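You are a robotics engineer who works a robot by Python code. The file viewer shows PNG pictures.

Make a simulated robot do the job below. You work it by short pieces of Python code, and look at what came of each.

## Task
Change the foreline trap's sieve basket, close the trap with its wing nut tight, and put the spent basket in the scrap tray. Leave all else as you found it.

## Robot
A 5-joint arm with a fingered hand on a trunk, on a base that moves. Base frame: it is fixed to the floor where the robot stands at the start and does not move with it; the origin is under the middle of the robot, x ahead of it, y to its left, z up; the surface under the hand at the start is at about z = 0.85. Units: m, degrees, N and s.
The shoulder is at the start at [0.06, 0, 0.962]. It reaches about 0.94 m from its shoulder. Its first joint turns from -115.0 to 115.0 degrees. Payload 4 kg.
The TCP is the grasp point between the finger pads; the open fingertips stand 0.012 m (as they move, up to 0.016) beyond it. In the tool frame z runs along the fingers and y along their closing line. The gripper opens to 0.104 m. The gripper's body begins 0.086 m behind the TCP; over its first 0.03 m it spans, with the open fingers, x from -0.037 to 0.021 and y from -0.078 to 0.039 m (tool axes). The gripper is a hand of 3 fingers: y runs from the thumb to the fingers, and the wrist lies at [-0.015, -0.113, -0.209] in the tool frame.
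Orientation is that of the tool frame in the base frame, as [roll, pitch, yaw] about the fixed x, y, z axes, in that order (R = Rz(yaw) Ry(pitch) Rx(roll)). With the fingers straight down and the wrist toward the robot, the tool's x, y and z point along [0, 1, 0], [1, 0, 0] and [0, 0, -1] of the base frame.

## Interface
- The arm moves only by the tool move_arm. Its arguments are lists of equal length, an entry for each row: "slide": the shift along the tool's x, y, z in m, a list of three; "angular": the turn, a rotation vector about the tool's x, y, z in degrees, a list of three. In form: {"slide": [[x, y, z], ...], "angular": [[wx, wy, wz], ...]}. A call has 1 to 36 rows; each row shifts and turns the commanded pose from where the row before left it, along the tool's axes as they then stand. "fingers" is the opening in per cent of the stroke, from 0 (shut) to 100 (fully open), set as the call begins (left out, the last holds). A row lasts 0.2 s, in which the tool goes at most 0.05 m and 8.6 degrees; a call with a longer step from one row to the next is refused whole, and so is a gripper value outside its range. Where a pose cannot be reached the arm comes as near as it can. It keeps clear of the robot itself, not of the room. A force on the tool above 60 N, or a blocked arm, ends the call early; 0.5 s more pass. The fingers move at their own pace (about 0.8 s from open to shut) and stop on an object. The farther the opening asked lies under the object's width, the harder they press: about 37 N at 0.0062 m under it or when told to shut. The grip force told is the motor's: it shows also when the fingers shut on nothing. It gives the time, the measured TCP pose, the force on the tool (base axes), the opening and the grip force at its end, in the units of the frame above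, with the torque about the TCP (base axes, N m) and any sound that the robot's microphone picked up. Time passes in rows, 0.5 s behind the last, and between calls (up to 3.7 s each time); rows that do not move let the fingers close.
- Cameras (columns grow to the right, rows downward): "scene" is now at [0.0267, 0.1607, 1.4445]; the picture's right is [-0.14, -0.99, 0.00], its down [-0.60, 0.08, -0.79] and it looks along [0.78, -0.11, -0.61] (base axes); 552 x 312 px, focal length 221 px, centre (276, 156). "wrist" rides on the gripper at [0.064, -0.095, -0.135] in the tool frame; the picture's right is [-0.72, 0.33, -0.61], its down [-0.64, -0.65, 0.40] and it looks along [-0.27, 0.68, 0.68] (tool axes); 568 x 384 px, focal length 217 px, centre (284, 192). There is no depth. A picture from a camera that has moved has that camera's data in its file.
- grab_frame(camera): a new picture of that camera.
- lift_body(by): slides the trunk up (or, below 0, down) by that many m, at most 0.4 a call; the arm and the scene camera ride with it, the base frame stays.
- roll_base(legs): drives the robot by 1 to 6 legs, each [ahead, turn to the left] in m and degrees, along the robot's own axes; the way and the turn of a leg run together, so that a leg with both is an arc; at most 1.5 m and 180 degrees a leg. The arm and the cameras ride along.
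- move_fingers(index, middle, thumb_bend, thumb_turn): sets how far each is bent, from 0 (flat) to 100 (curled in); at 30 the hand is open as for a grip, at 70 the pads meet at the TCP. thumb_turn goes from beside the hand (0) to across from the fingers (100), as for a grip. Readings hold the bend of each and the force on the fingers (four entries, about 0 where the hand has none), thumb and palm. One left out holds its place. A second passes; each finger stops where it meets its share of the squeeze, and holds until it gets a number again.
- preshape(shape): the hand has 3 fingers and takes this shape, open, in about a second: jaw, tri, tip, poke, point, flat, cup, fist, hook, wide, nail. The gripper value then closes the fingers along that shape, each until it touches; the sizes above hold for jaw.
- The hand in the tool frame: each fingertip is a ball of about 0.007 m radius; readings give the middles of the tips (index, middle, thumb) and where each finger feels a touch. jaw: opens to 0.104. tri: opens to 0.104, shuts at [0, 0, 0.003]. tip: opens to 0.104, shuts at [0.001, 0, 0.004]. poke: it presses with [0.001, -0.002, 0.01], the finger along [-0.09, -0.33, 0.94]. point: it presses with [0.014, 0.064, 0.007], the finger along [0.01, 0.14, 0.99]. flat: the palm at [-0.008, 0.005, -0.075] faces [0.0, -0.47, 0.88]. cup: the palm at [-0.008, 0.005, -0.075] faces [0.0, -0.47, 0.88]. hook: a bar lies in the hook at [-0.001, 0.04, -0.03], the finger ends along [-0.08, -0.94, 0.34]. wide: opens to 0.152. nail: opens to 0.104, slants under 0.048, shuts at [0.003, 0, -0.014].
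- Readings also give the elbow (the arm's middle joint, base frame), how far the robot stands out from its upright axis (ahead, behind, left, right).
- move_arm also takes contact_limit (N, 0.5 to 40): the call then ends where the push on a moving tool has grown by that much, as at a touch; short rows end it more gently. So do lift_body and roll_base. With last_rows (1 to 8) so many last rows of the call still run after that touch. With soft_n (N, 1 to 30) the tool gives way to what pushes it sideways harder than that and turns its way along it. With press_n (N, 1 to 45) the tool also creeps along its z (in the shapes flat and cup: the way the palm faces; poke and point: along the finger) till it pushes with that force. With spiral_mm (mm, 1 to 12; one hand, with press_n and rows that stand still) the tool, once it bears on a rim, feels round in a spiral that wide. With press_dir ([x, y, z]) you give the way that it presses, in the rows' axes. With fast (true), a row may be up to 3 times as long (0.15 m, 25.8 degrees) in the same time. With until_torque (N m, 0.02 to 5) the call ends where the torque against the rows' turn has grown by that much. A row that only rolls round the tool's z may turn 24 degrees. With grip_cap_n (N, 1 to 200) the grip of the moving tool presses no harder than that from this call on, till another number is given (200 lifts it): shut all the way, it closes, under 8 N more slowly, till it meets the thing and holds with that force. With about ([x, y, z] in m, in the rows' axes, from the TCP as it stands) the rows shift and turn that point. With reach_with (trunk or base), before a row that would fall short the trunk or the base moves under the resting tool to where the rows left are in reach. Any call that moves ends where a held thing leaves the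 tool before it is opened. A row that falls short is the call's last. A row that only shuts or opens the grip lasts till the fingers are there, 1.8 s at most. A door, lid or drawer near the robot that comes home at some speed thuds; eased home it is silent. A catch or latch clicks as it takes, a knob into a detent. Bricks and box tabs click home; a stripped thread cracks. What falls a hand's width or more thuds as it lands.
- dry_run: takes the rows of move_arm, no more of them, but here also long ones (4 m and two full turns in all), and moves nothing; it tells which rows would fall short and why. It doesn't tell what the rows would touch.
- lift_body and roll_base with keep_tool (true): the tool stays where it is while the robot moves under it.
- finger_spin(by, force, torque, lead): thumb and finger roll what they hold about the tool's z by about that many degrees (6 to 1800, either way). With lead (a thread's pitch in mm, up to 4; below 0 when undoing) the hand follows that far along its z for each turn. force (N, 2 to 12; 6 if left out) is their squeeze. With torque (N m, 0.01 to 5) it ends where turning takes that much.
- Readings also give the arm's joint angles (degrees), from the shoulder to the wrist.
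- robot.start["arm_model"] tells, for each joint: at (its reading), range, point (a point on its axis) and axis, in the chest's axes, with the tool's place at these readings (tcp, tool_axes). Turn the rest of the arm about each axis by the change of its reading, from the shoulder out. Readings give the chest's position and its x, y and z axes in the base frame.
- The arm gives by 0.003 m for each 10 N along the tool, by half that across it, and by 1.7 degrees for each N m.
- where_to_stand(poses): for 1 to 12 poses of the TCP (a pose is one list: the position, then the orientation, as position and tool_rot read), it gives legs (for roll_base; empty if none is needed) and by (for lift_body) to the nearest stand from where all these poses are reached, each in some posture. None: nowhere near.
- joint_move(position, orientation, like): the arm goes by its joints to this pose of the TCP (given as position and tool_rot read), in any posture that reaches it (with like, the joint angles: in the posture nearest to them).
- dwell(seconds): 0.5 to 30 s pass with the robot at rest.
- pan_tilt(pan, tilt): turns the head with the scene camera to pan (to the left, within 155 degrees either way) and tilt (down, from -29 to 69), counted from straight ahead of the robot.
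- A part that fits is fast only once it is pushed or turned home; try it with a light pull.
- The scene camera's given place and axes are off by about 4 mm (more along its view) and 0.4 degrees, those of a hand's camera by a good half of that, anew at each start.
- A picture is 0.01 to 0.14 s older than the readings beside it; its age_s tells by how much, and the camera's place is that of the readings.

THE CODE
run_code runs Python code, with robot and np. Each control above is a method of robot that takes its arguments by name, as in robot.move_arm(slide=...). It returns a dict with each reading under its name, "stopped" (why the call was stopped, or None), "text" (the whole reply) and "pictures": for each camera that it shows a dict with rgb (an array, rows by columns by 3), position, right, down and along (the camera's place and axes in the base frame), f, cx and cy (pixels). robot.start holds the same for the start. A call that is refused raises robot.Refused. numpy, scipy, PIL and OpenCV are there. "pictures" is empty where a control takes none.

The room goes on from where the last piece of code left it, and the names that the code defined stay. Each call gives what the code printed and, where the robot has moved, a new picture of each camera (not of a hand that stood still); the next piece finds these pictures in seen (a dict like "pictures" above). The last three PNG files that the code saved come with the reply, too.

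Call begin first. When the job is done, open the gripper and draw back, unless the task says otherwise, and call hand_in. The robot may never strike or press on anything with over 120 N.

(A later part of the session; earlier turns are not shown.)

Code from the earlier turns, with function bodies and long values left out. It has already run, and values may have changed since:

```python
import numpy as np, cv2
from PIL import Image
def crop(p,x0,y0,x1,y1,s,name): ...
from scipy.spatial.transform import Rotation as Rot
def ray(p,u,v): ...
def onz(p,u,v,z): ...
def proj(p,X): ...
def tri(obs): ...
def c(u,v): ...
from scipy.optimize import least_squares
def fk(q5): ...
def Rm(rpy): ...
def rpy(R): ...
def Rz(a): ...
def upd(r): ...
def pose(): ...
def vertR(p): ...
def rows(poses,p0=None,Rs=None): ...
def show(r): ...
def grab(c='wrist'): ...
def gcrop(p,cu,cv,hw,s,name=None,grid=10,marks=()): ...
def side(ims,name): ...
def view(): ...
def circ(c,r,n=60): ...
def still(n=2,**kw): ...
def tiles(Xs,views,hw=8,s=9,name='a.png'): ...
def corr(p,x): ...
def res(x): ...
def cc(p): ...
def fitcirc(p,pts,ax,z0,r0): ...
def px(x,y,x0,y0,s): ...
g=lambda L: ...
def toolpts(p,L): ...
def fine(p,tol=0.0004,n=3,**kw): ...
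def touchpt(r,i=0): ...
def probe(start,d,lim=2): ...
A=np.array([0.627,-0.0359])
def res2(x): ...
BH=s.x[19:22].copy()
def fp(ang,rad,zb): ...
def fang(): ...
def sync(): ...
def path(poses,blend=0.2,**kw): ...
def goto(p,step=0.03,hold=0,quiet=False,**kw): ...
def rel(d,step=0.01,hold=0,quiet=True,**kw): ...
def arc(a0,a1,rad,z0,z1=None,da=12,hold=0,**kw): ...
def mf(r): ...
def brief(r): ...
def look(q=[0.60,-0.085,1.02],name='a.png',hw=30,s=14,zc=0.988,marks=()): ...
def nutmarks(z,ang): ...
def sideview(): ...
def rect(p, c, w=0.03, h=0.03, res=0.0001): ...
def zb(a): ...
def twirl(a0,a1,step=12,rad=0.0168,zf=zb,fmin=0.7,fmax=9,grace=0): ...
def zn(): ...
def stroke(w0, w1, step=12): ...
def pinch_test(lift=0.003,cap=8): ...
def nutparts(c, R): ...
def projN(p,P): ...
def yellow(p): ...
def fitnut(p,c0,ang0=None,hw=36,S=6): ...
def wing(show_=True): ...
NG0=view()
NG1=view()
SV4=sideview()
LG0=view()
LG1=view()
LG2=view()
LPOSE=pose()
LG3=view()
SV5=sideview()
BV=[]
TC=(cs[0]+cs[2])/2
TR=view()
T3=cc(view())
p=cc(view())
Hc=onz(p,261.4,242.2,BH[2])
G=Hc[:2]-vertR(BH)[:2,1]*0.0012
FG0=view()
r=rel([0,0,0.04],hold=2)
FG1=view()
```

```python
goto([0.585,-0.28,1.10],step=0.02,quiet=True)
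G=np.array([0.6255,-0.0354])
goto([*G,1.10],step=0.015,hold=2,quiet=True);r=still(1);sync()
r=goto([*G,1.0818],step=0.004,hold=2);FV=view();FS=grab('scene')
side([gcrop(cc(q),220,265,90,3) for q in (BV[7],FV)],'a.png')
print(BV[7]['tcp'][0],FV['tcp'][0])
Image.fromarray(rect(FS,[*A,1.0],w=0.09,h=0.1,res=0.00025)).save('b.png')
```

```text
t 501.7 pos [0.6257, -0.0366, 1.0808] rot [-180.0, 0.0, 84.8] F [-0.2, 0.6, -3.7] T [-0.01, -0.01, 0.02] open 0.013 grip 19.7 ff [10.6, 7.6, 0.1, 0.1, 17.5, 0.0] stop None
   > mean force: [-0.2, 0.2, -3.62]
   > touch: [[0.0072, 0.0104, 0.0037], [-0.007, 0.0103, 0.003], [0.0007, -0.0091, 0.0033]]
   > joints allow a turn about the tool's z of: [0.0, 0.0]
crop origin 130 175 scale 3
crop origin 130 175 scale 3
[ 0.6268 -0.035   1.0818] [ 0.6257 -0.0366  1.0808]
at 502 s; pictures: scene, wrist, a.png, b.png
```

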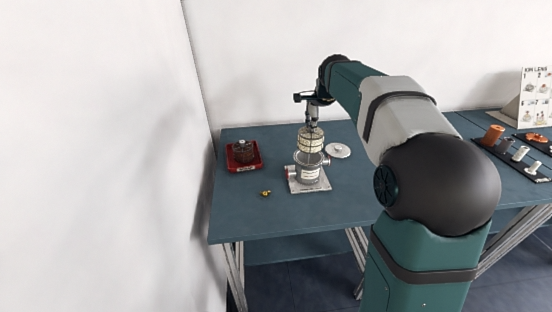

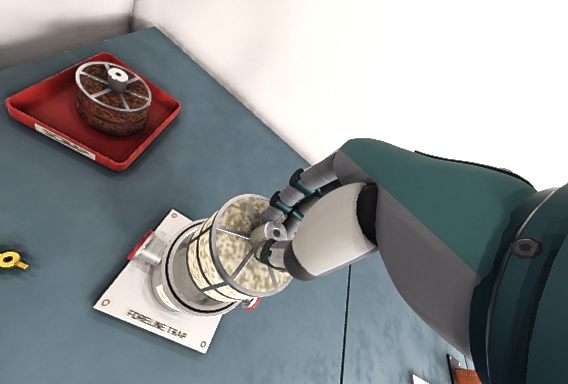

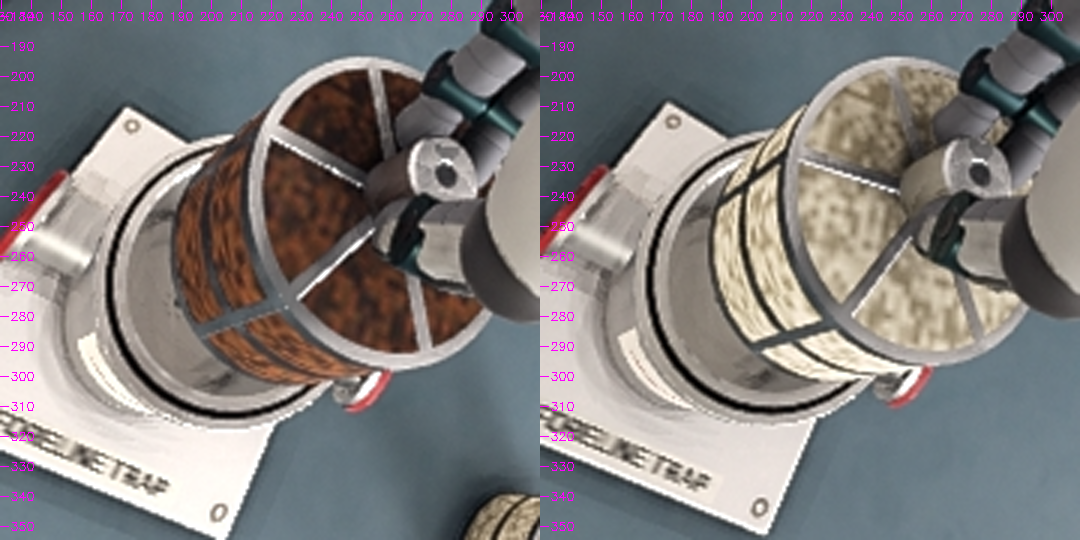

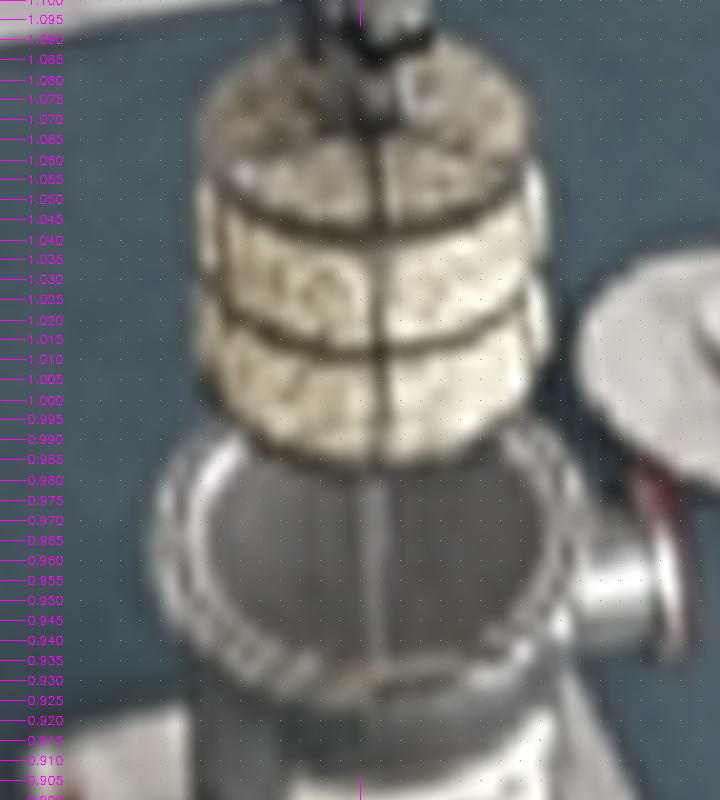

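```python
G=np.array([0.6257,-0.0355])
r=goto([*G,1.052],step=0.001,hold=2,contact_limit=2.2)
r=still(3);print(r['position'],mf(r),r['ft_torque'],r['finger forces'])
```

```text
t 508.3 pos [0.625, -0.0364, 1.05] rot [-180.0, 0.0, 84.8] F [0.5, -0.1, -4.5] T [-0.01, 0.0, 0.0] open 0.0138 grip 20.3 ff [12.3, 9.1, 0.0, 0.0, 18.6, 0.0] stop None
   > mean force: [-0.19, 0.3, -3.35]
   > touch: [[0.0051, 0.0097, 0.004], [-0.0077, 0.0096, 0.0027], [0.0, -0.0089, 0.0027]]
   > joints allow a turn about the tool's z of: [0.0, 0.0]
[0.625, -0.0364, 1.0501] [ 0.02  0.12 -3.38] [0.02, 0.01, -0.01] [12.1, 9.3, 0.1, 0.0, 18.4, 0.0]
at 509 s; pictures: scene, wrist
```

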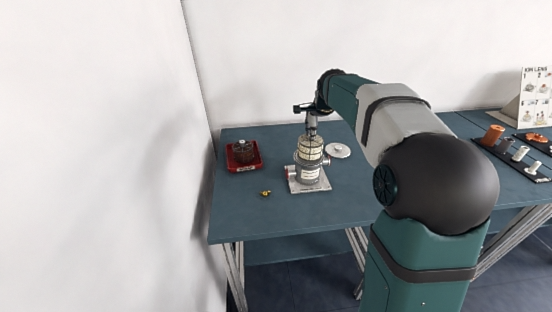

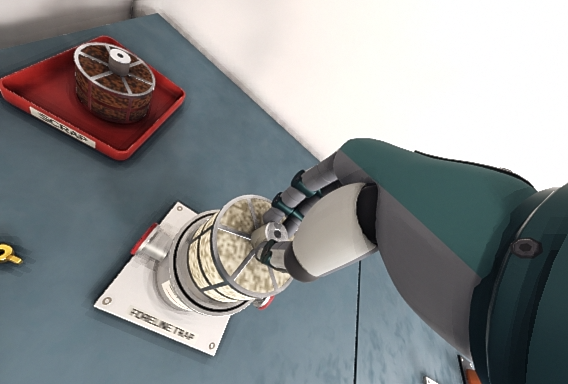

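```python
for zt in (1.025,1.0,0.975,0.956):
    r=goto([*G,zt],step=0.002,hold=2,contact_limit=3,quiet=True);print(r['position'],mf(r),r['finger forces'],r['stopped'])
    if r['stopped']:break
else:
    r=goto([*G,0.945],step=0.001,contact_limit=3)
    r=still(3);print(r['position'],mf(r),r['ft_torque'],r['finger forces'])
gcrop(cc(view()),275,235,70,7,'a.png')
```

```text
[0.6254, -0.0348, 1.0245] [ 0.97  0.48 -3.41] [11.7, 9.9, 0.0, 0.0, 18.3, 0.1] None
[0.625, -0.0353, 0.9997] [ 0.41 -0.01 -2.96] [11.8, 8.8, 0.0, 0.1, 17.1, 0.0] None
[0.6243, -0.036, 0.9737] [ 0.76  0.55 -3.19] [11.0, 9.5, 0.1, 0.1, 17.5, 0.0] None
[0.6241, -0.0366, 0.9553] [ 0.88  0.64 -3.5 ] [10.7, 8.8, 0.0, 0.0, 17.4, 0.0] None
t 524.0 pos [0.6254, -0.0347, 0.951] rot [-180.0, 0.0, 84.9] F [-0.5, -0.1, -1.9] T [0.02, -0.01, 0.01] open 0.0125 grip 19.9 ff [11.3, 9.0, 0.0, 0.0, 18.7, 0.1] stop stopped in row 7: the force on the tool changed by as much as was asked; the commanded pose now lies on the row's line, as far along as the tool got
   > touch: [[0.0072, 0.0089, 0.0045], [-0.0074, 0.0097, 0.0027], [-0.0008, -0.0091, 0.003]]
   > joints allow a turn about the tool's z of: [0.0, 0.0]
   > stopped in row 7: the force on the tool changed by as much as was asked; the commanded pose now lies on the row's line, as far along as the tool got
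[0.6255, -0.0346, 0.951] [-0.09 -0.25 -1.77] [0.0, 0.0, 0.01] [11.6, 8.6, 0.1, 0.1, 18.6, 0.1]
crop origin 205 165 scale 7
at 525 s; pictures: scene, wrist, a.png
```

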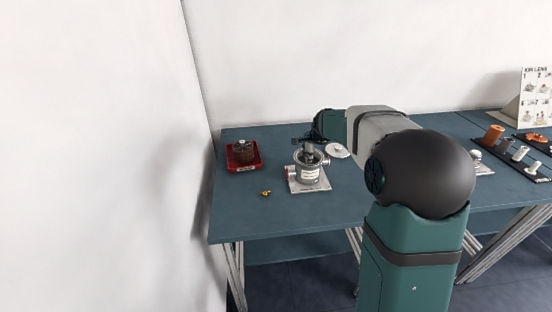

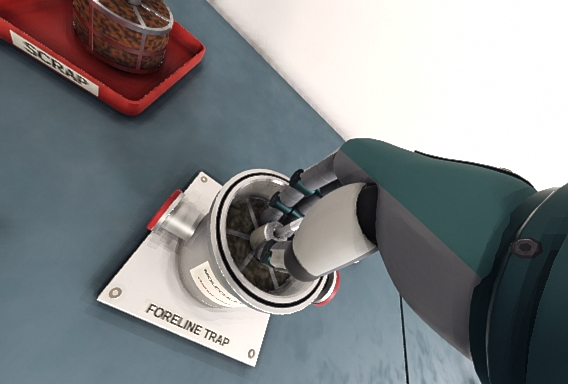

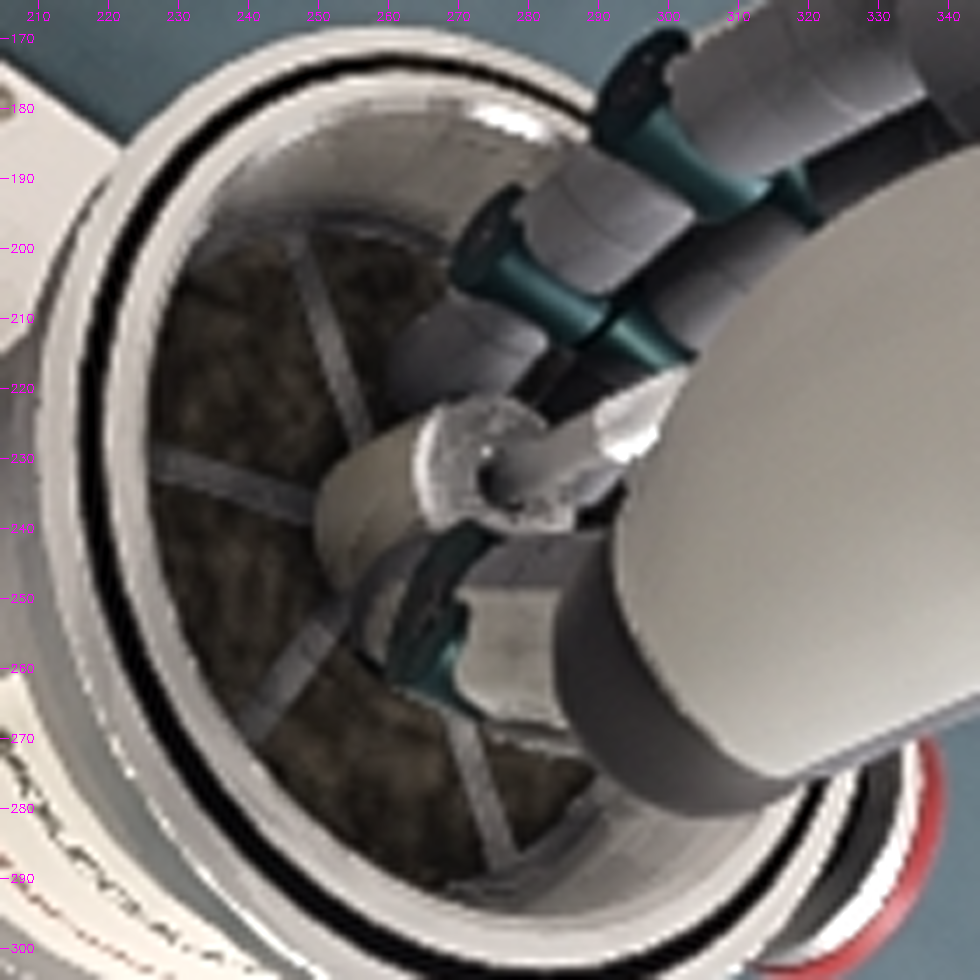

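```python
for i in range(4):
    r=rel([0,0,-0.0007],hold=3);print(r['position'],mf(r))
    if mf(r)[2]>0.3:break
r=still(3,fingers=23);show(r)
r=goto([*G,0.975],step=0.004,contact_limit=4,quiet=True);print(r['stopped'])
r=goto([*G,1.03],step=0.01,quiet=True)
SV6=sideview()
side([rect(SV5,[*A,0.955],w=0.03,h=0.04),rect(SV6,[*A,0.955],w=0.03,h=0.04)],'a.png')
```

```text
[0.6239, -0.0357, 0.9511] [ 0.73 -0.04 -0.9 ]
[0.624, -0.0355, 0.951] [ 0.   -0.55  0.29]
[0.624, -0.0355, 0.9508] [-0.09 -1.09  1.89]
t 529.6 pos [0.6253, -0.035, 0.9515] rot [-180.0, 0.0, 84.9] F [0.4, 0.0, 1.1] T [-0.04, 0.0, 0.03] open 0.0229 grip 0.0 ff [0.1, 0.0, 0.0, 0.0, 0.1, 0.0] stop None
   > mean force: [-0.03, -0.26, -0.17]
   > joints allow a turn about the tool's z of: [0.0, 0.0]
None
at 538 s; pictures: scene, wrist, a.png
```

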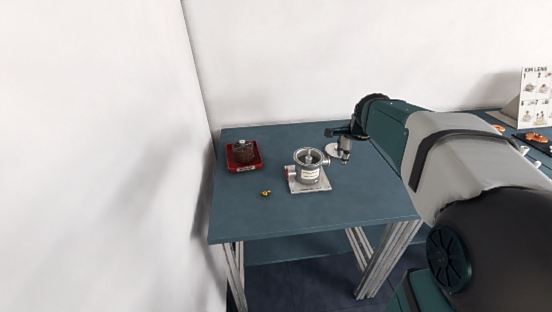

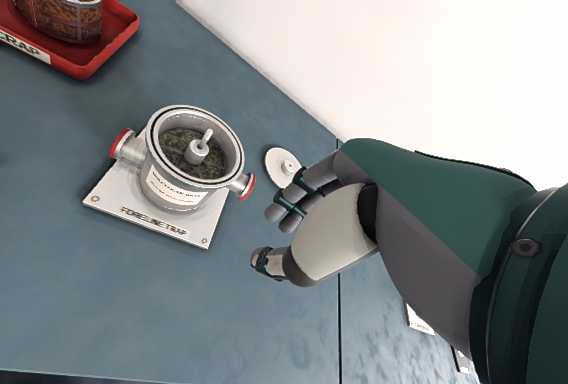

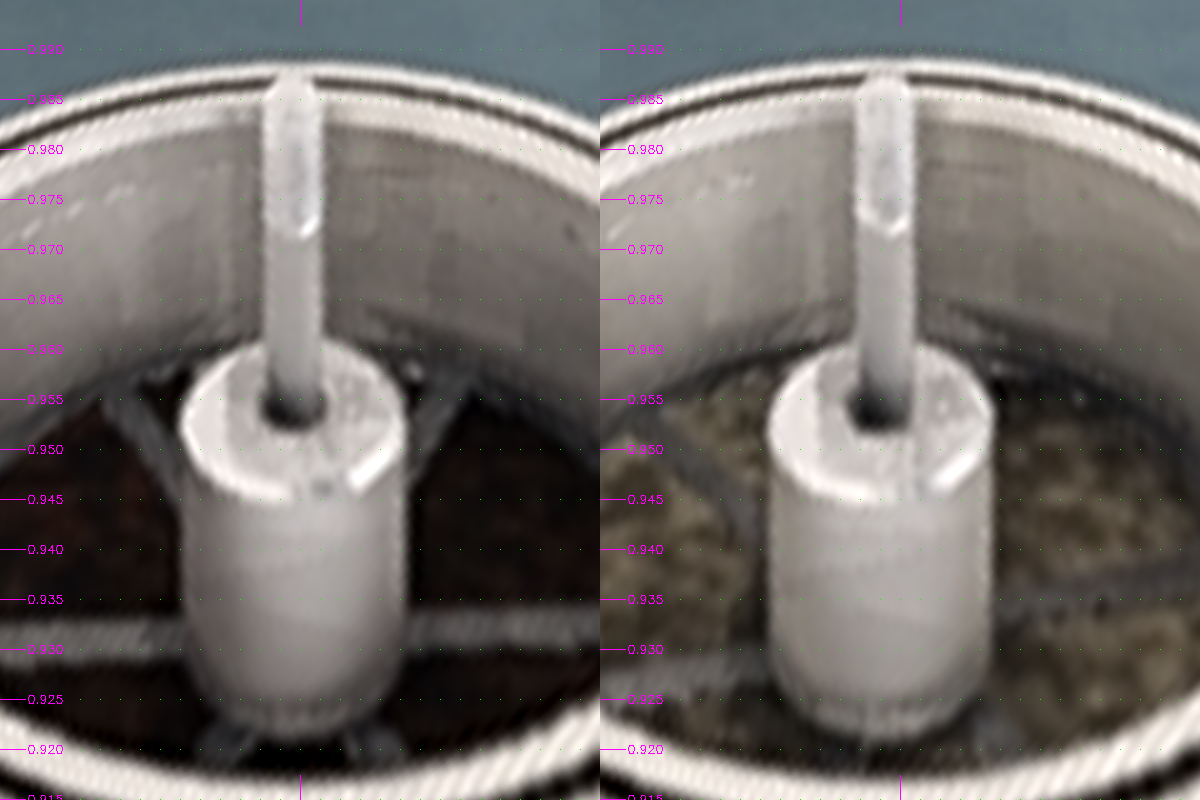

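```python
r=still(1,fingers=45)
goto([0.70,-0.20,1.03],quiet=True)
G=LPOSE[0][:2].copy()
goto([*G,0.93],quiet=True,hold=2);r=still(1);sync()
r=goto([*G,0.895],step=0.01,hold=2);p=cc(view())
LH=np.array([*(LPOSE[0]+LPOSE[1]@[0,0.0015,0])[:2],0.8708+0.0035])
gcrop(p,265,245,50,10,'a.png',marks=[circ(LH,0.015),LH])
```

```text
t 544.2 pos [0.7776, -0.2141, 0.8936] rot [-179.9, 0.0, 72.2] F [0.0, -0.3, 0.0] T [0.0, 0.0, 0.01] open 0.0453 grip 0.1 ff [0.1, 0.0, 0.0, 0.0, 0.0, 0.1] stop None
   > mean force: [-0.08, 0.14, -0.16]
   > joints allow a turn about the tool's z of: [0.0, 0.0]
crop origin 215 195 scale 10
at 544 s; pictures: scene, wrist, a.png
```

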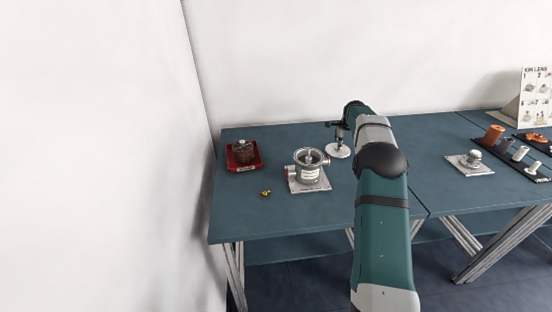

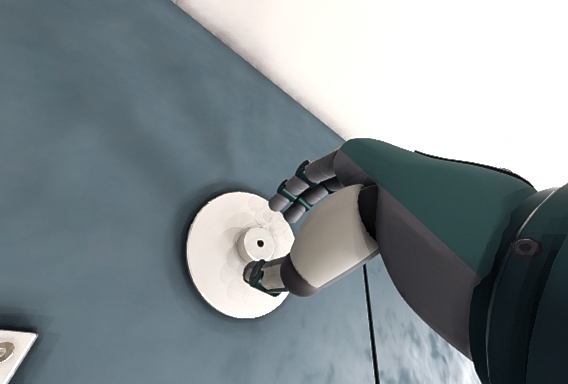

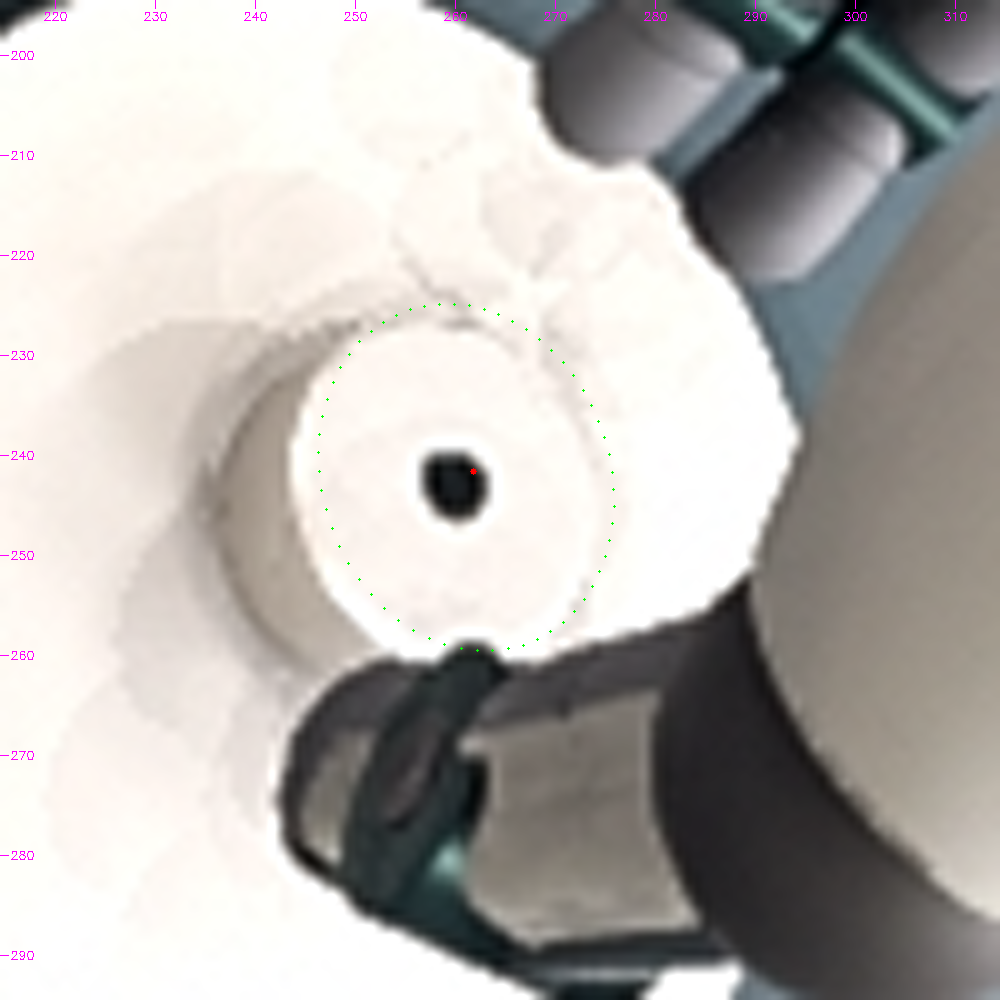

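```python
Hc=onz(p,259.9,243,0.873);print(Hc)
G=Hc[:2]-vertR(Hc)[:2,1]*0.001
sync()
r=goto([*G,0.8703],step=0.004,hold=2,contact_limit=2)
r=still(1,fingers=36,grip_cap_n=18)
r=still(4,fingers=0);r=still(4);show(r);print(r['fingertips'])
for i in range(2):
    r=rel([0,0,0.006],step=0.002,hold=3);print(r['position'],mf(r),r['ft_torque'],r['finger forces'],r['opening'])
goto([*G,1.04],step=0.02,quiet=True)
G=np.array([0.6257,-0.0356])
goto([*G,1.04],step=0.02,hold=2,quiet=True);r=still(1);sync()
r=goto([*G,1.016],step=0.004,hold=2);LV=view()
side([gcrop(cc(q),250,250,75,4) for q in (LG0,LV)],'a.png')
```

```text
[ 0.7759 -0.2158  0.873 ]
t 546.0 pos [0.7718, -0.2172, 0.8706] rot [-179.9, 0.1, 72.2] F [0.3, 0.3, -0.1] T [-0.05, 0.01, 0.02] open 0.0453 grip 0.2 ff [0.1, 0.0, 0.1, 0.0, 0.1, 0.1] stop None
   > mean force: [0.15, 0.38, -0.2]
   > joints allow a turn about the tool's z of: [0.0, 0.0]
t 549.7 pos [0.7719, -0.2174, 0.8706] rot [-179.9, 0.0, 72.0] F [0.2, -0.3, 0.0] T [0.01, -0.03, -0.02] open 0.0244 grip 12.5 ff [5.3, 5.1, 0.0, 0.0, 9.9, 0.0] stop None
   > mean force: [-0.08, -0.45, 0.05]
   > touch: [[0.0066, 0.0159, 0.0035], [-0.0063, 0.0149, 0.0036], [0.0012, -0.0134, 0.0016]]
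   > joints allow a turn about the tool's z of: [0.0, 0.0]
[[0.0091, 0.0206, 0.0043], [-0.0071, 0.0181, 0.0044], [0.0005, -0.0177, 0.0028]]
[0.7726, -0.2177, 0.8757] [-0.33 -0.02 -1.94] [0.02, -0.02, 0.0] [5.3, 5.0, 0.0, 0.1, 9.7, 0.0] 0.0244
[0.7744, -0.2166, 0.8832] [ 0.15 -0.04 -2.07] [-0.03, 0.03, -0.01] [8.7, 8.1, 0.0, 0.1, 15.0, 0.0] 0.0216
t 560.0 pos [0.6246, -0.0353, 1.0166] rot [180.0, 0.0, 84.9] F [-0.4, -0.1, -1.9] T [-0.01, -0.02, 0.04] open 0.021 grip 18.3 ff [10.4, 8.0, 0.1, 0.1, 14.4, 0.1] stop None
   > mean force: [-0.23, -0.35, -1.8]
   > touch: [[0.008, 0.016, 0.0042], [-0.005, 0.0126, 0.0063], [0.0021, -0.012, 0.0034]]
   > joints allow a turn about the tool's z of: [0.0, 0.0]
crop origin 175 175 scale 4
crop origin 175 175 scale 4
at 560 s; pictures: scene, wrist, a.png
```

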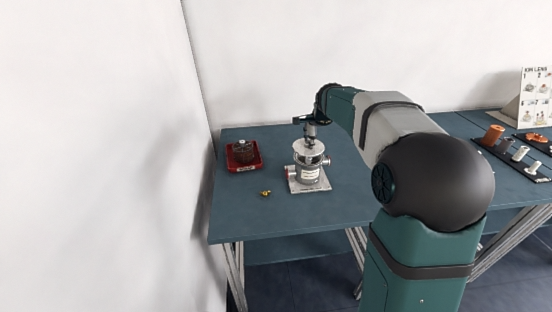

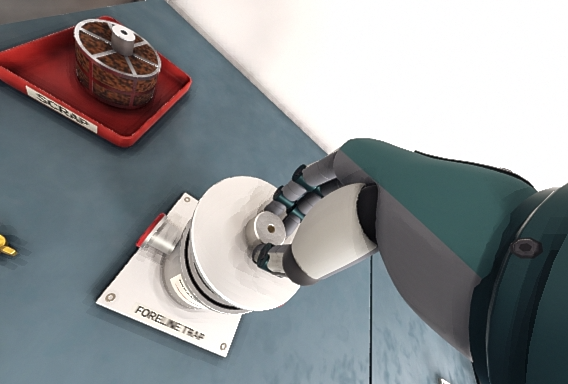

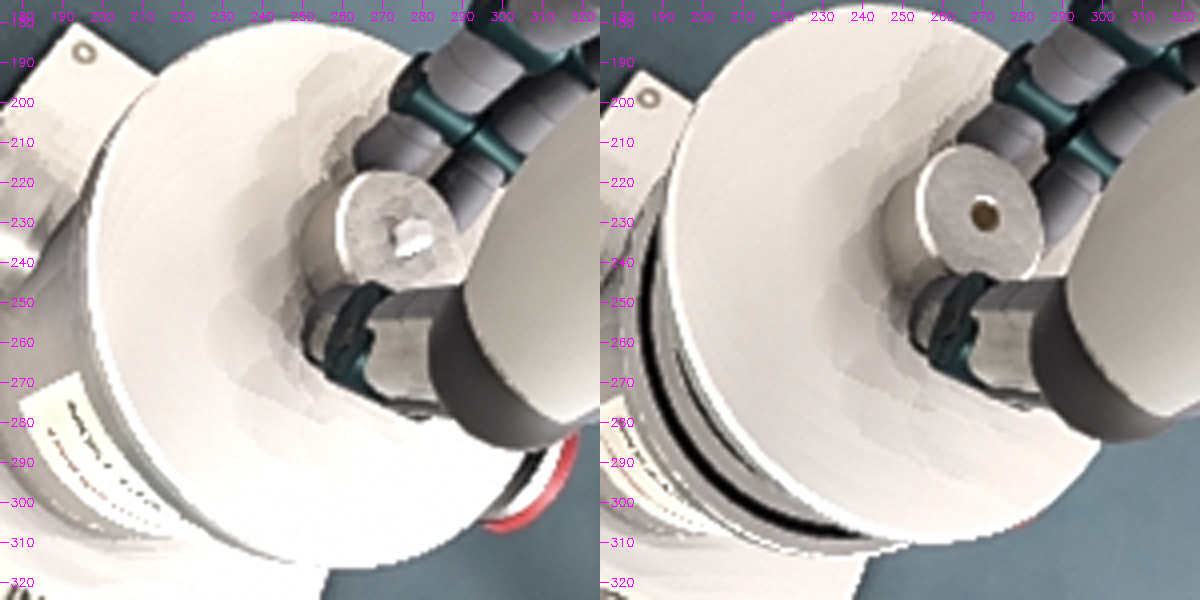

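```python
def edgepts(p,c,R,rad,angs,w=4):
    g=np.asarray(p['rgb']).astype(np.float32)[...,0];out=[]
    from scipy.ndimage import map_coordinates
    for a in np.radians(angs):
        f=lambda a:proj(p,c+R@[rad*np.cos(a),rad*np.sin(a),0])
        q=f(a);t=f(a+0.01)-q;n=np.array([t[1],-t[0]]);n/=np.linalg.norm(n)
        if n@(q-proj(p,c))<0:n=-n
        s=np.arange(-w,w+.01,0.1);P=q+s[:,None]*n
        v=map_coordinates(g,[P[:,1],P[:,0]],order=3);d=np.gradient(v);k=np.argmin(d)
        if d[k]<-3: out.append(P[k])
    return np.array(out)
def darkc(p,u,v,w=5):
    g=np.asarray(p['rgb']).astype(float).mean(2);u,v=int(round(u)),int(round(v));s=g[v-w:v+w+1,u-w:u+w+1];m=np.clip((np.median(s[[0,-1]])*0.75-s),0,None)
    yy,xx=np.mgrid[-w:w+1,-w:w+1];return np.array([u+(m*xx).sum()/m.sum(),v+(m*yy).sum()/m.sum()])
def fitlid(q,hole0,c0=None):
    p=cc(q);t,R=q['tcp'];hole=darkc(p,*hole0)
    top=onz(p,*hole,t[2]+0.003);x=np.r_[top-[0,0,0.016],0,0]
    for it in range(3):
        Rl=Rot.from_rotvec([x[3],x[4],0]).as_matrix()
        E=edgepts(p,x[:3],Rl,0.055,np.arange(10,215,4),w=[4,2.5,1.5][it])
        def f(x):
            Rl=Rot.from_rotvec([x[3],x[4],0]).as_matrix();n=Rl[:,2];e=[]
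            for u,v in E:
                o,d=ray(p,u,v);P=o+d*((x[:3]-o)@n)/(d@n);e.append((np.linalg.norm(P-x[:3])-0.055)*1e3)
            return np.r_[e,(proj(p,x[:3]+n*0.016)-hole)*3]
        s=least_squares(f,x,loss='soft_l1',f_scale=0.3,x_scale=[.001]*3+[.01]*2);x=s.x
    Rl=Rot.from_rotvec([x[3],x[4],0]).as_matrix()
    print('n',len(E),'rms',np.median(abs(s.fun)),'centre-tcp',x[:3]-t,'tilt',np.degrees(x[3:]),'bottom hole',x[:3]-Rl[:,2]*0.006-t)
    return gcrop(p,250,250,75,4,marks=[E,circ([0,0,0],0.055,30)@Rl.T+x[:3]])
side([fitlid(LG1,(275.5,235)),fitlid(LV,(270.5,228))],'a.png')
fitlid(LG2,(275.5,235));fitlid(LG3,(275.5,235));
```

```text
n 52 rms 0.192853712577528 centre-tcp [ 0.002   0.0007 -0.0121] tilt [-1.0625 -1.1512] bottom hole [ 0.0021  0.0006 -0.0181]
crop origin 175 175 scale 4
n 51 rms 0.20795196926309129 centre-tcp [ 0.0014  0.0047 -0.0129] tilt [-0.2756  0.9143] bottom hole [ 0.0013  0.0046 -0.0189]
crop origin 175 175 scale 4
n 52 rms 0.11133507838472986 centre-tcp [ 0.0005 -0.0001 -0.0116] tilt [ 1.5103 -1.1642] bottom hole [ 0.0006  0.     -0.0176]
crop origin 175 175 scale 4
n 52 rms 0.11621556708775113 centre-tcp [ 0.0009  0.0008 -0.012 ] tilt [-0.229  -0.0324] bottom hole [ 0.0009  0.0007 -0.018 ]
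crop origin 175 175 scale 4
at 560 s; pictures: a.png
```

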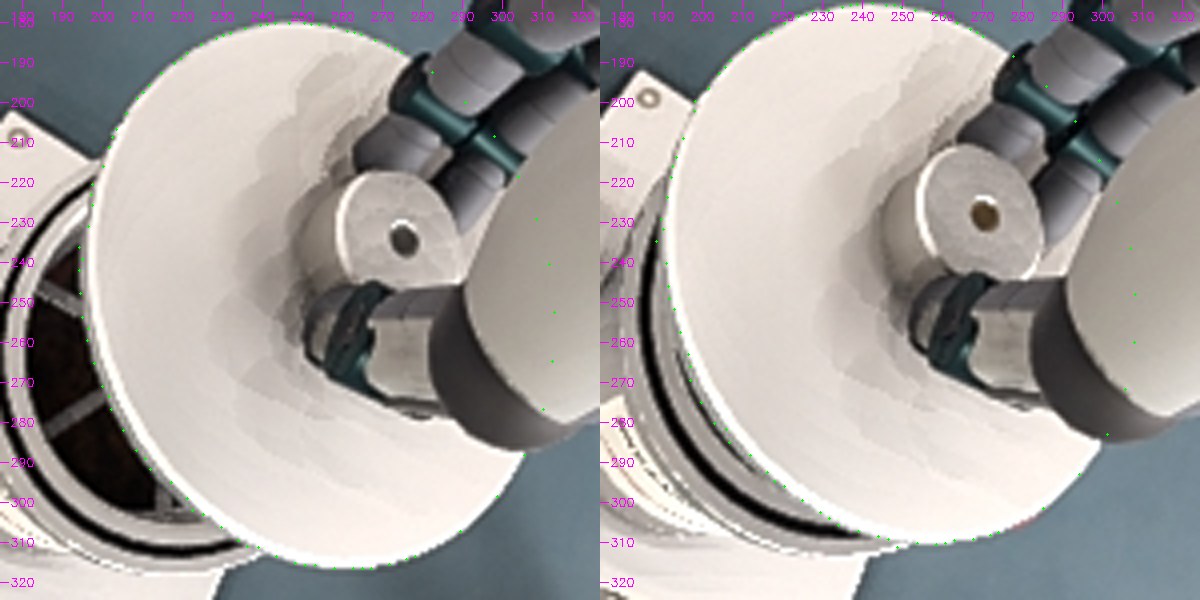

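```python
G=np.array([0.6255,-0.0396])
r=goto([*G,1.014],step=0.002,hold=2,quiet=True);print(r['position'])
r=goto([*G,0.996],step=0.001,hold=2,contact_limit=2)
r=still(3);print(r['position'],mf(r),r['ft_torque'],r['finger forces'])
Image.fromarray(fitlid(view(),(270.5,228))).save('a.png')
```

```text
[0.6241, -0.0398, 1.0152]
t 566.6 pos [0.6242, -0.0403, 0.9973] rot [-179.9, -0.1, 84.5] F [0.2, 0.0, -1.5] T [0.0, -0.01, 0.02] open 0.0211 grip 18.3 ff [11.7, 7.3, 0.0, 0.0, 15.3, 0.0] stop stopped in row 21: the force on the tool changed by as much as was asked; the commanded pose now lies on the row's line, as far along as the tool got
   > mean force: [0.28, -0.67, -1.94]
   > touch: [[0.0073, 0.0161, 0.0043], [-0.006, 0.0123, 0.0046], [0.0021, -0.0112, 0.0038]]
   > joints allow a turn about the tool's z of: [0.0, 0.0]
   > stopped in row 21: the force on the tool changed by as much as was asked; the commanded pose now lies on the row's line, as far along as the tool got
[0.6242, -0.0403, 0.9973] [ 0.16 -0.35 -1.64] [0.0, 0.0, 0.01] [11.6, 7.3, 0.1, 0.0, 15.3, 0.0]
n 50 rms 0.13961916928624182 centre-tcp [ 0.0029  0.005  -0.0148] tilt [-0.3997  0.6808] bottom hole [ 0.0028  0.005  -0.0208]
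crop origin 175 175 scale 4
at 567 s; pictures: scene, wrist, a.png
```

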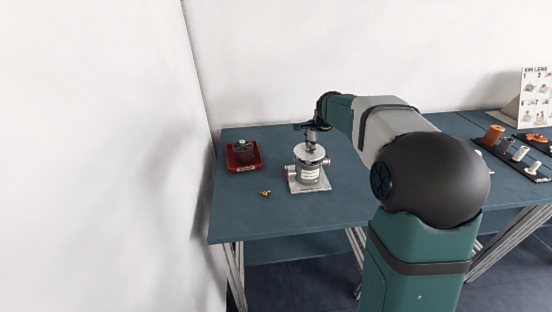

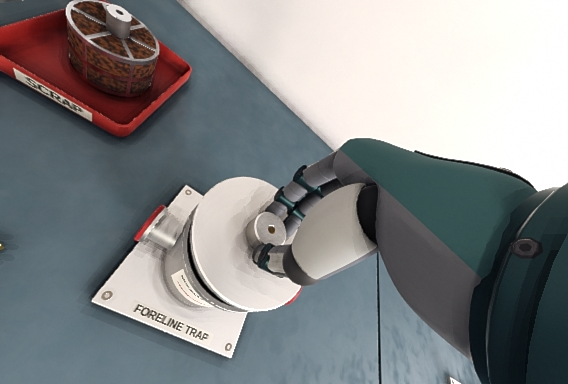

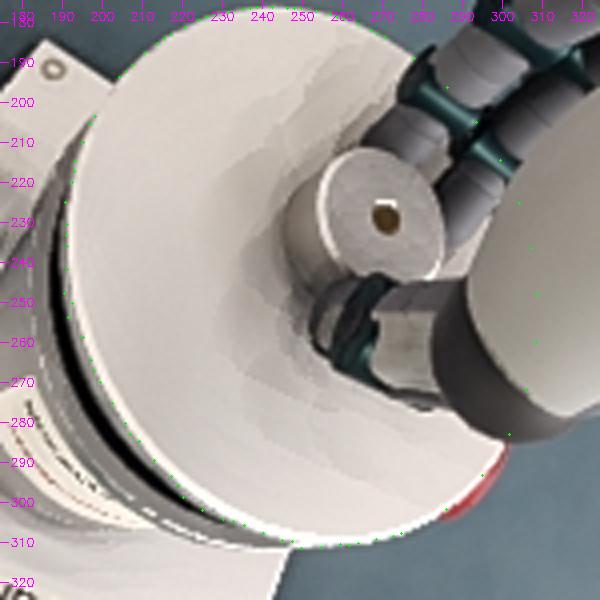

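```python
G=np.array([0.6250,-0.0400])
r=goto([*G,0.982],step=0.0015,hold=2,contact_limit=3.5,quiet=True);print(r['position'],mf(r),r['stopped'])
r=goto([*G,0.972],step=0.001,contact_limit=3.5,quiet=True);print(r['position'],r['stopped'])
r=still(3);print(r['position'],mf(r),r['ft_torque'],r['finger forces'])
for i in range(4):
    if mf(r)[2]>1:break
    r=rel([0,0,-0.0007],hold=3);print(r['position'],mf(r))
gcrop(cc(view()),250,250,75,6,'a.png')
```

```text
[0.6253, -0.0399, 0.9818] [-1.33 -1.57 -1.73] None
[0.6252, -0.0414, 0.9772] stopped in row 7: the force on the tool changed by as much as was asked; the commanded pose now lies on the row's line, as far along as the tool got
[0.6252, -0.0414, 0.9773] [-0.93 -0.84 -2.  ] [-0.04, -0.03, -0.04] [12.0, 5.8, 0.0, 0.0, 15.9, 0.0]
[0.6252, -0.0415, 0.9767] [-0.1  -1.06  1.38]
crop origin 175 175 scale 6
at 574 s; pictures: scene, wrist, a.png
```

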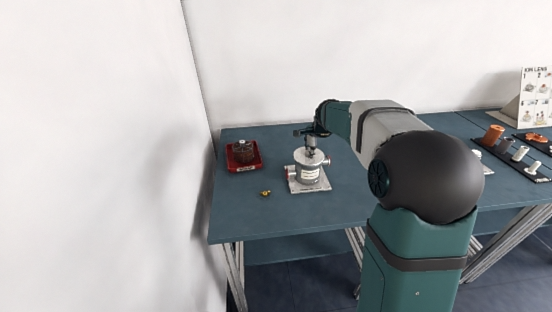

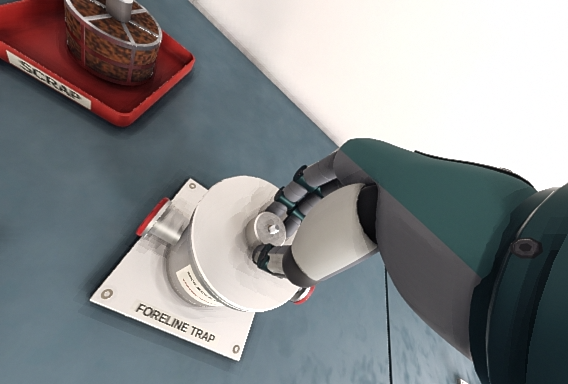

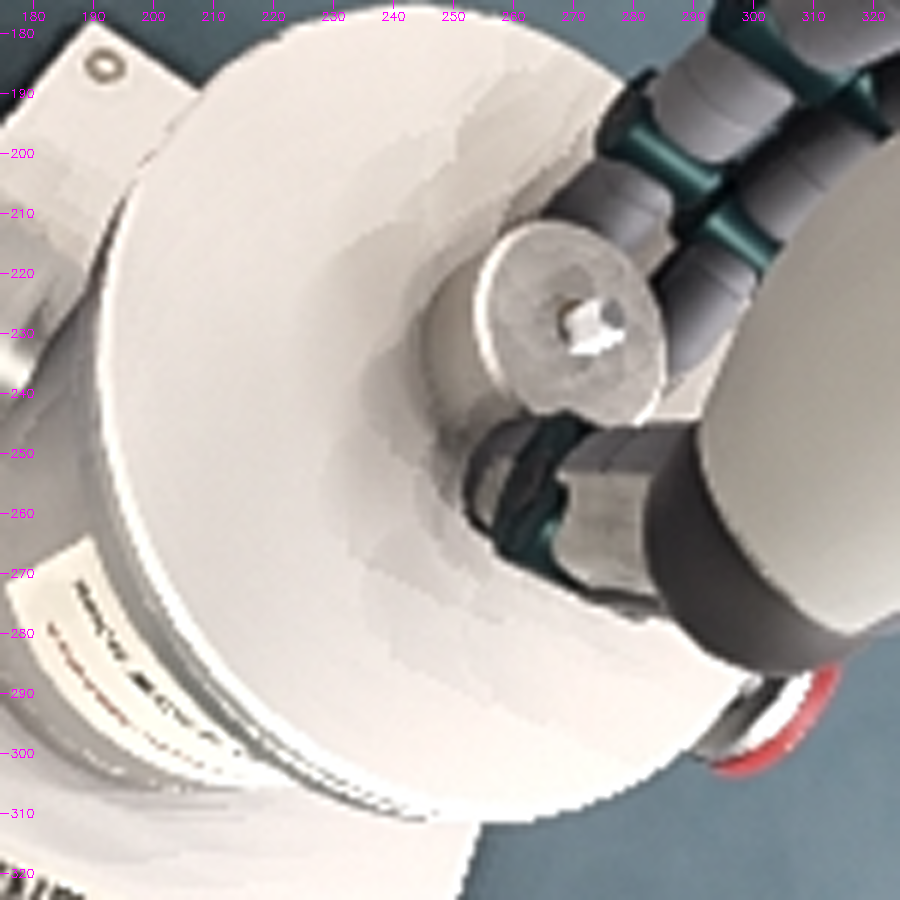

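```python
r=still(2,fingers=32);r=still(2,fingers=45)
rel([0,0,0.05],step=0.01)
SV7=sideview()
side([rect(SV4,[*A,0.965],w=0.06,h=0.05,res=0.0002),rect(SV7,[*A,0.965],w=0.06,h=0.05,res=0.0002)],'a.png')
goto([0.56,0.13,1.04],quiet=True)
r=upd(robot.preshape(shape='tip'));r=still(1,fingers=26,grip_cap_n=6)
goto([0.562,0.1327,0.92],quiet=True,hold=2);r=still(1);sync()
r=goto([0.562,0.1327,0.888],step=0.008,hold=2);p=cc(view())
xy,ang,f=fitnut(p,[0.562,0.133,0.8625]);print(xy,ang,f)
gcrop(p,265,245,40,10,'b.png',marks=nutparts(np.array([*xy,0.8625]),Rz(ang)))
```

```text
t 590.8 pos [0.5629, 0.1337, 0.8899] rot [179.6, 0.0, 103.1] F [0.3, 1.0, -0.3] T [0.01, -0.02, -0.01] open 0.0283 grip 0.1 ff [0.1, 0.0, 0.1, 0.0, 0.0, 0.1] stop None
   > mean force: [-0.17, 0.03, -0.59]
   > joints allow a turn about the tool's z of: [0.0, 0.0]
[0.5648 0.1342] 93.47705653186863 169.97609405358827
crop origin 225 205 scale 10
at 591 s; pictures: scene, wrist, a.png, b.png
```

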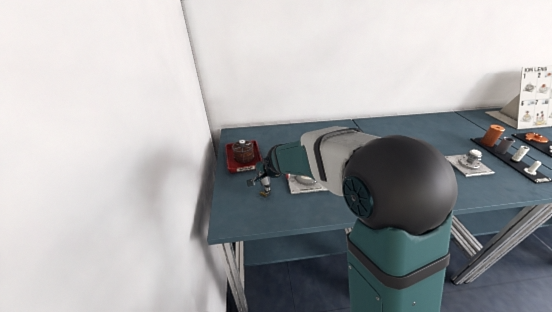

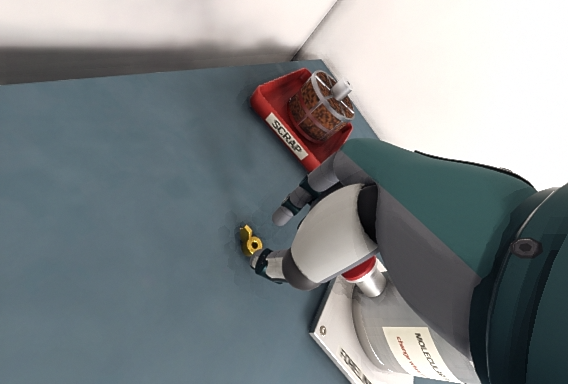

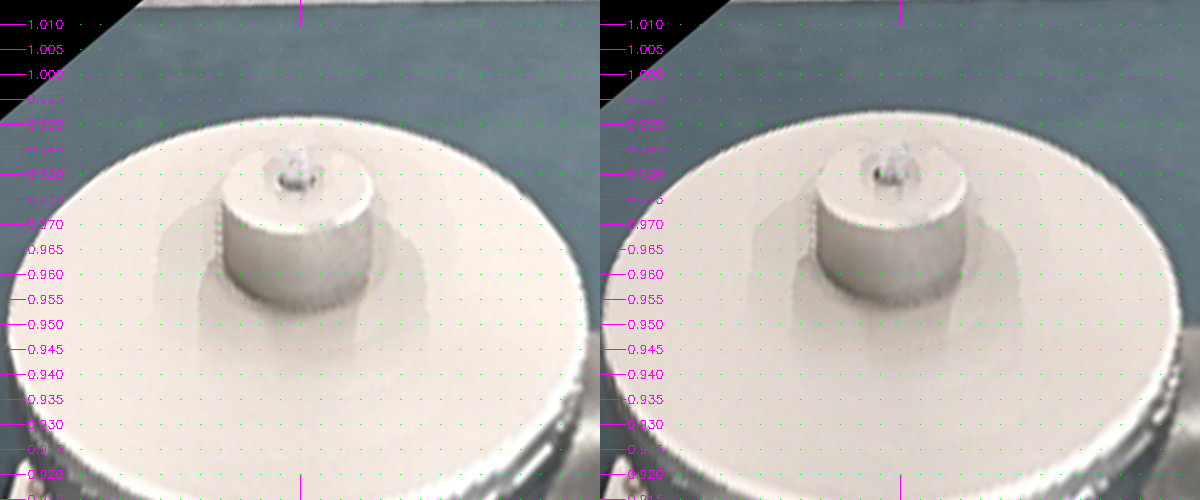

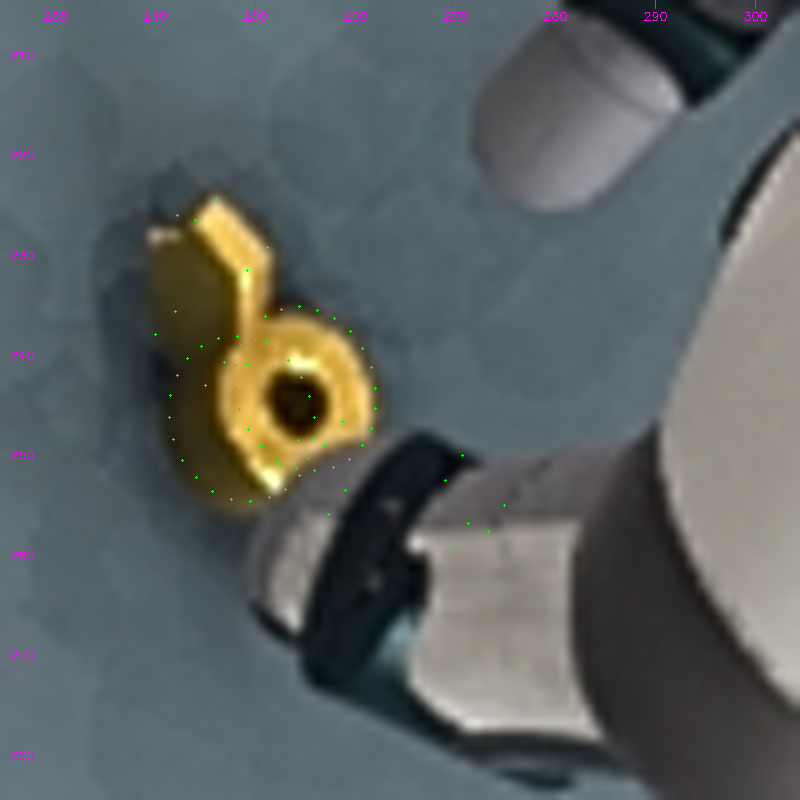

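```python
Hn=onz(p,254.3,244.6,0.8625);print(Hn)
G=np.array([0.5625,0.1328])
sync()
r=goto([*G,0.866],step=0.004,hold=2,contact_limit=2.5,quiet=True);print(r['position'],r['stopped'])
r=goto([*G,0.8635],step=0.001,hold=2,quiet=True);show(r)
p=cc(view());h=darkc(p,271.5,235.5,4);print(h,onz(p,*h,0.8625)-pose()[0],pose()[1].T@(onz(p,*h,0.8625)-pose()[0]))
gcrop(p,275,235,40,7,'a.png')
```

```text
[0.5633 0.1341 0.8625]
[0.5634, 0.1325, 0.8643] None
t 593.8 pos [0.5629, 0.1327, 0.8638] rot [-179.8, 0.0, 103.0] F [1.0, 0.6, -0.4] T [0.02, 0.0, -0.01] open 0.0283 grip 0.1 ff [0.1, 0.2, 0.1, 0.0, 0.0, 0.0] stop None
   > mean force: [-0.07, 0.06, -0.08]
   > joints allow a turn about the tool's z of: [0.0, 0.0]
[271.0983 235.8783] [-0.0007  0.0004 -0.0013] [ 0.0005 -0.0006  0.0013]
crop origin 235 195 scale 7
at 594 s; pictures: scene, wrist, a.png
```

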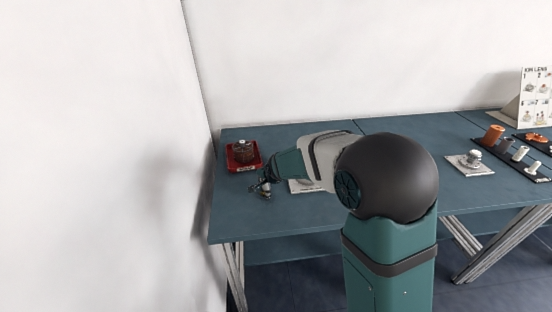

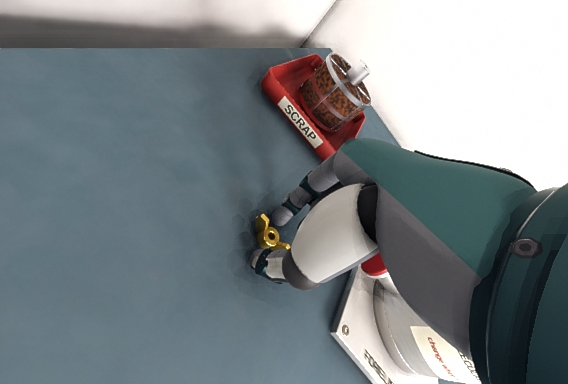

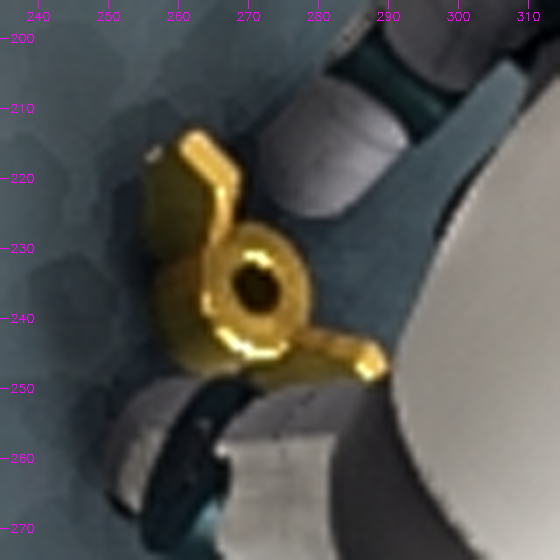

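```python
r=rel([0,0,-0.0008],hold=2);show(r)
r=still(2,fingers=17);r=still(4,fingers=0);r=still(3);show(r);print(r['fingertips'])
N1=view()
r=rel([0,0,0.008],step=0.004,hold=1);r=rel([0,0,0.03],step=0.008,hold=2);show(r);N2=view()
side([gcrop(cc(q),272,232,25,6) for q in (NG0,NG1,N1,N2)],'a.png')
```

```text
t 594.6 pos [0.5646, 0.1333, 0.8618] rot [-179.9, 0.0, 103.0] F [-0.8, 0.2, 0.4] T [-0.02, 0.01, -0.01] open 0.0283 grip 0.2 ff [0.6, 0.0, 0.0, 0.1, 0.0, 0.0] stop None
   > mean force: [0.46, -0.17, 0.6]
   > touch: [[0.0027, 0.0222, 0.0116], -, -]
   > joints allow a turn about the tool's z of: [0.0, 0.0]
t 597.8 pos [0.5646, 0.1333, 0.8616] rot [-179.8, 0.0, 103.0] F [0.2, -0.8, -0.7] T [0.01, 0.0, 0.0] open 0.0199 grip 6.0 ff [2.5, 0.0, 0.0, 0.0, 2.5, 0.0] stop None
   > mean force: [0.18, 0.27, 0.01]
   > touch: [[0.0, 0.0072, 0.0024], -, [0.0011, -0.0068, 0.0015]]
   > joints allow a turn about the tool's z of: [0.0, 0.0]
[[0.0004, 0.0131, 0.0021], [-0.0091, -0.0019, -0.0587], [0.0013, -0.0123, 0.0024]]
t 600.1 pos [0.5626, 0.1341, 0.8999] rot [-179.8, 0.0, 103.0] F [-0.5, 1.2, 0.2] T [-0.01, 0.0, -0.01] open 0.0199 grip 6.2 ff [2.4, 0.0, 0.1, 0.0, 2.4, 0.0] stop None
   > mean force: [-0.22, -0.01, 0.02]
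   > touch: [[-0.0002, 0.0068, 0.002], -, [0.001, -0.0072, 0.0023]]
   > joints allow a turn about the tool's z of: [0.0, 0.0]
crop origin 247 207 scale 6
crop origin 247 207 scale 6
crop origin 247 207 scale 6
crop origin 247 207 scale 6
at 600 s; pictures: scene, wrist, a.png
```

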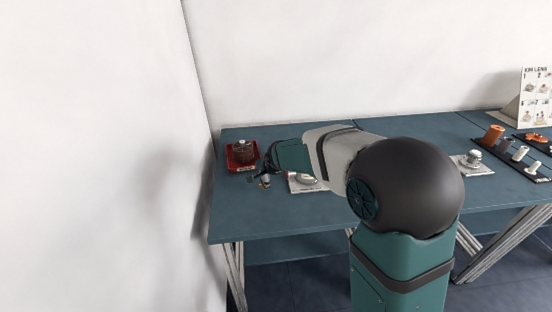

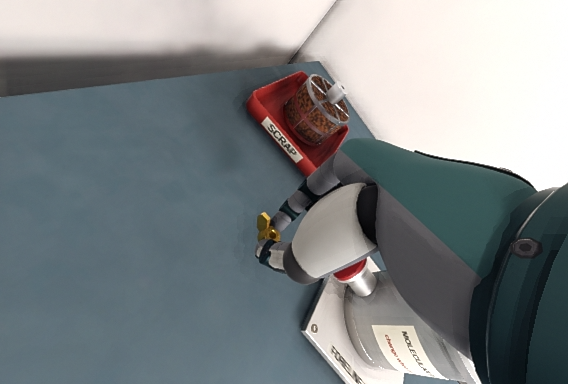

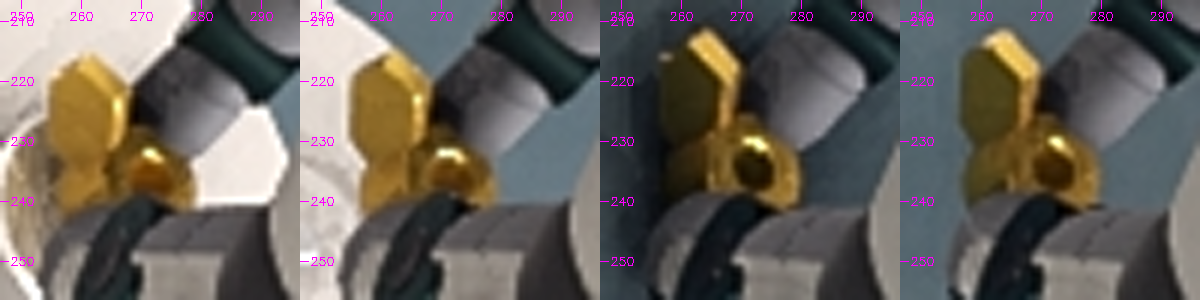

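```python
goto([0.562,0.133,1.03],step=0.02,quiet=True)
G=np.array([0.6263,-0.036])
goto([*G,1.03],step=0.02,hold=2,quiet=True);r=still(1);sync()
r=goto([*G,1.012],step=0.003,hold=2);print(r['fingertips']);N3=view();p=cc(N3)
gcrop(p,262,240,30,16,'a.png',marks=[circ([*A,0.9795],0.015),np.array([*A,0.988]),circ([*A,0.9795],0.0035,20)])
```

```text
t 606.8 pos [0.6257, -0.0358, 1.0125] rot [179.9, 0.1, 84.8] F [0.2, -0.6, -0.6] T [-0.06, -0.06, -0.03] open 0.0162 grip 6.2 ff [3.6, 0.0, 0.0, 0.0, 3.6, 0.0] stop None
   > mean force: [0.42, 0.04, 0.08]
   > touch: [[0.0011, 0.0074, 0.0032], -, [0.0011, -0.0071, 0.0013]]
   > joints allow a turn about the tool's z of: [0.0, 0.0]
[[0.001, 0.0119, 0.0028], [-0.0091, -0.0019, -0.0587], [0.0008, -0.013, 0.0022]]
crop origin 232 210 scale 16
at 607 s; pictures: scene, wrist, a.png
```

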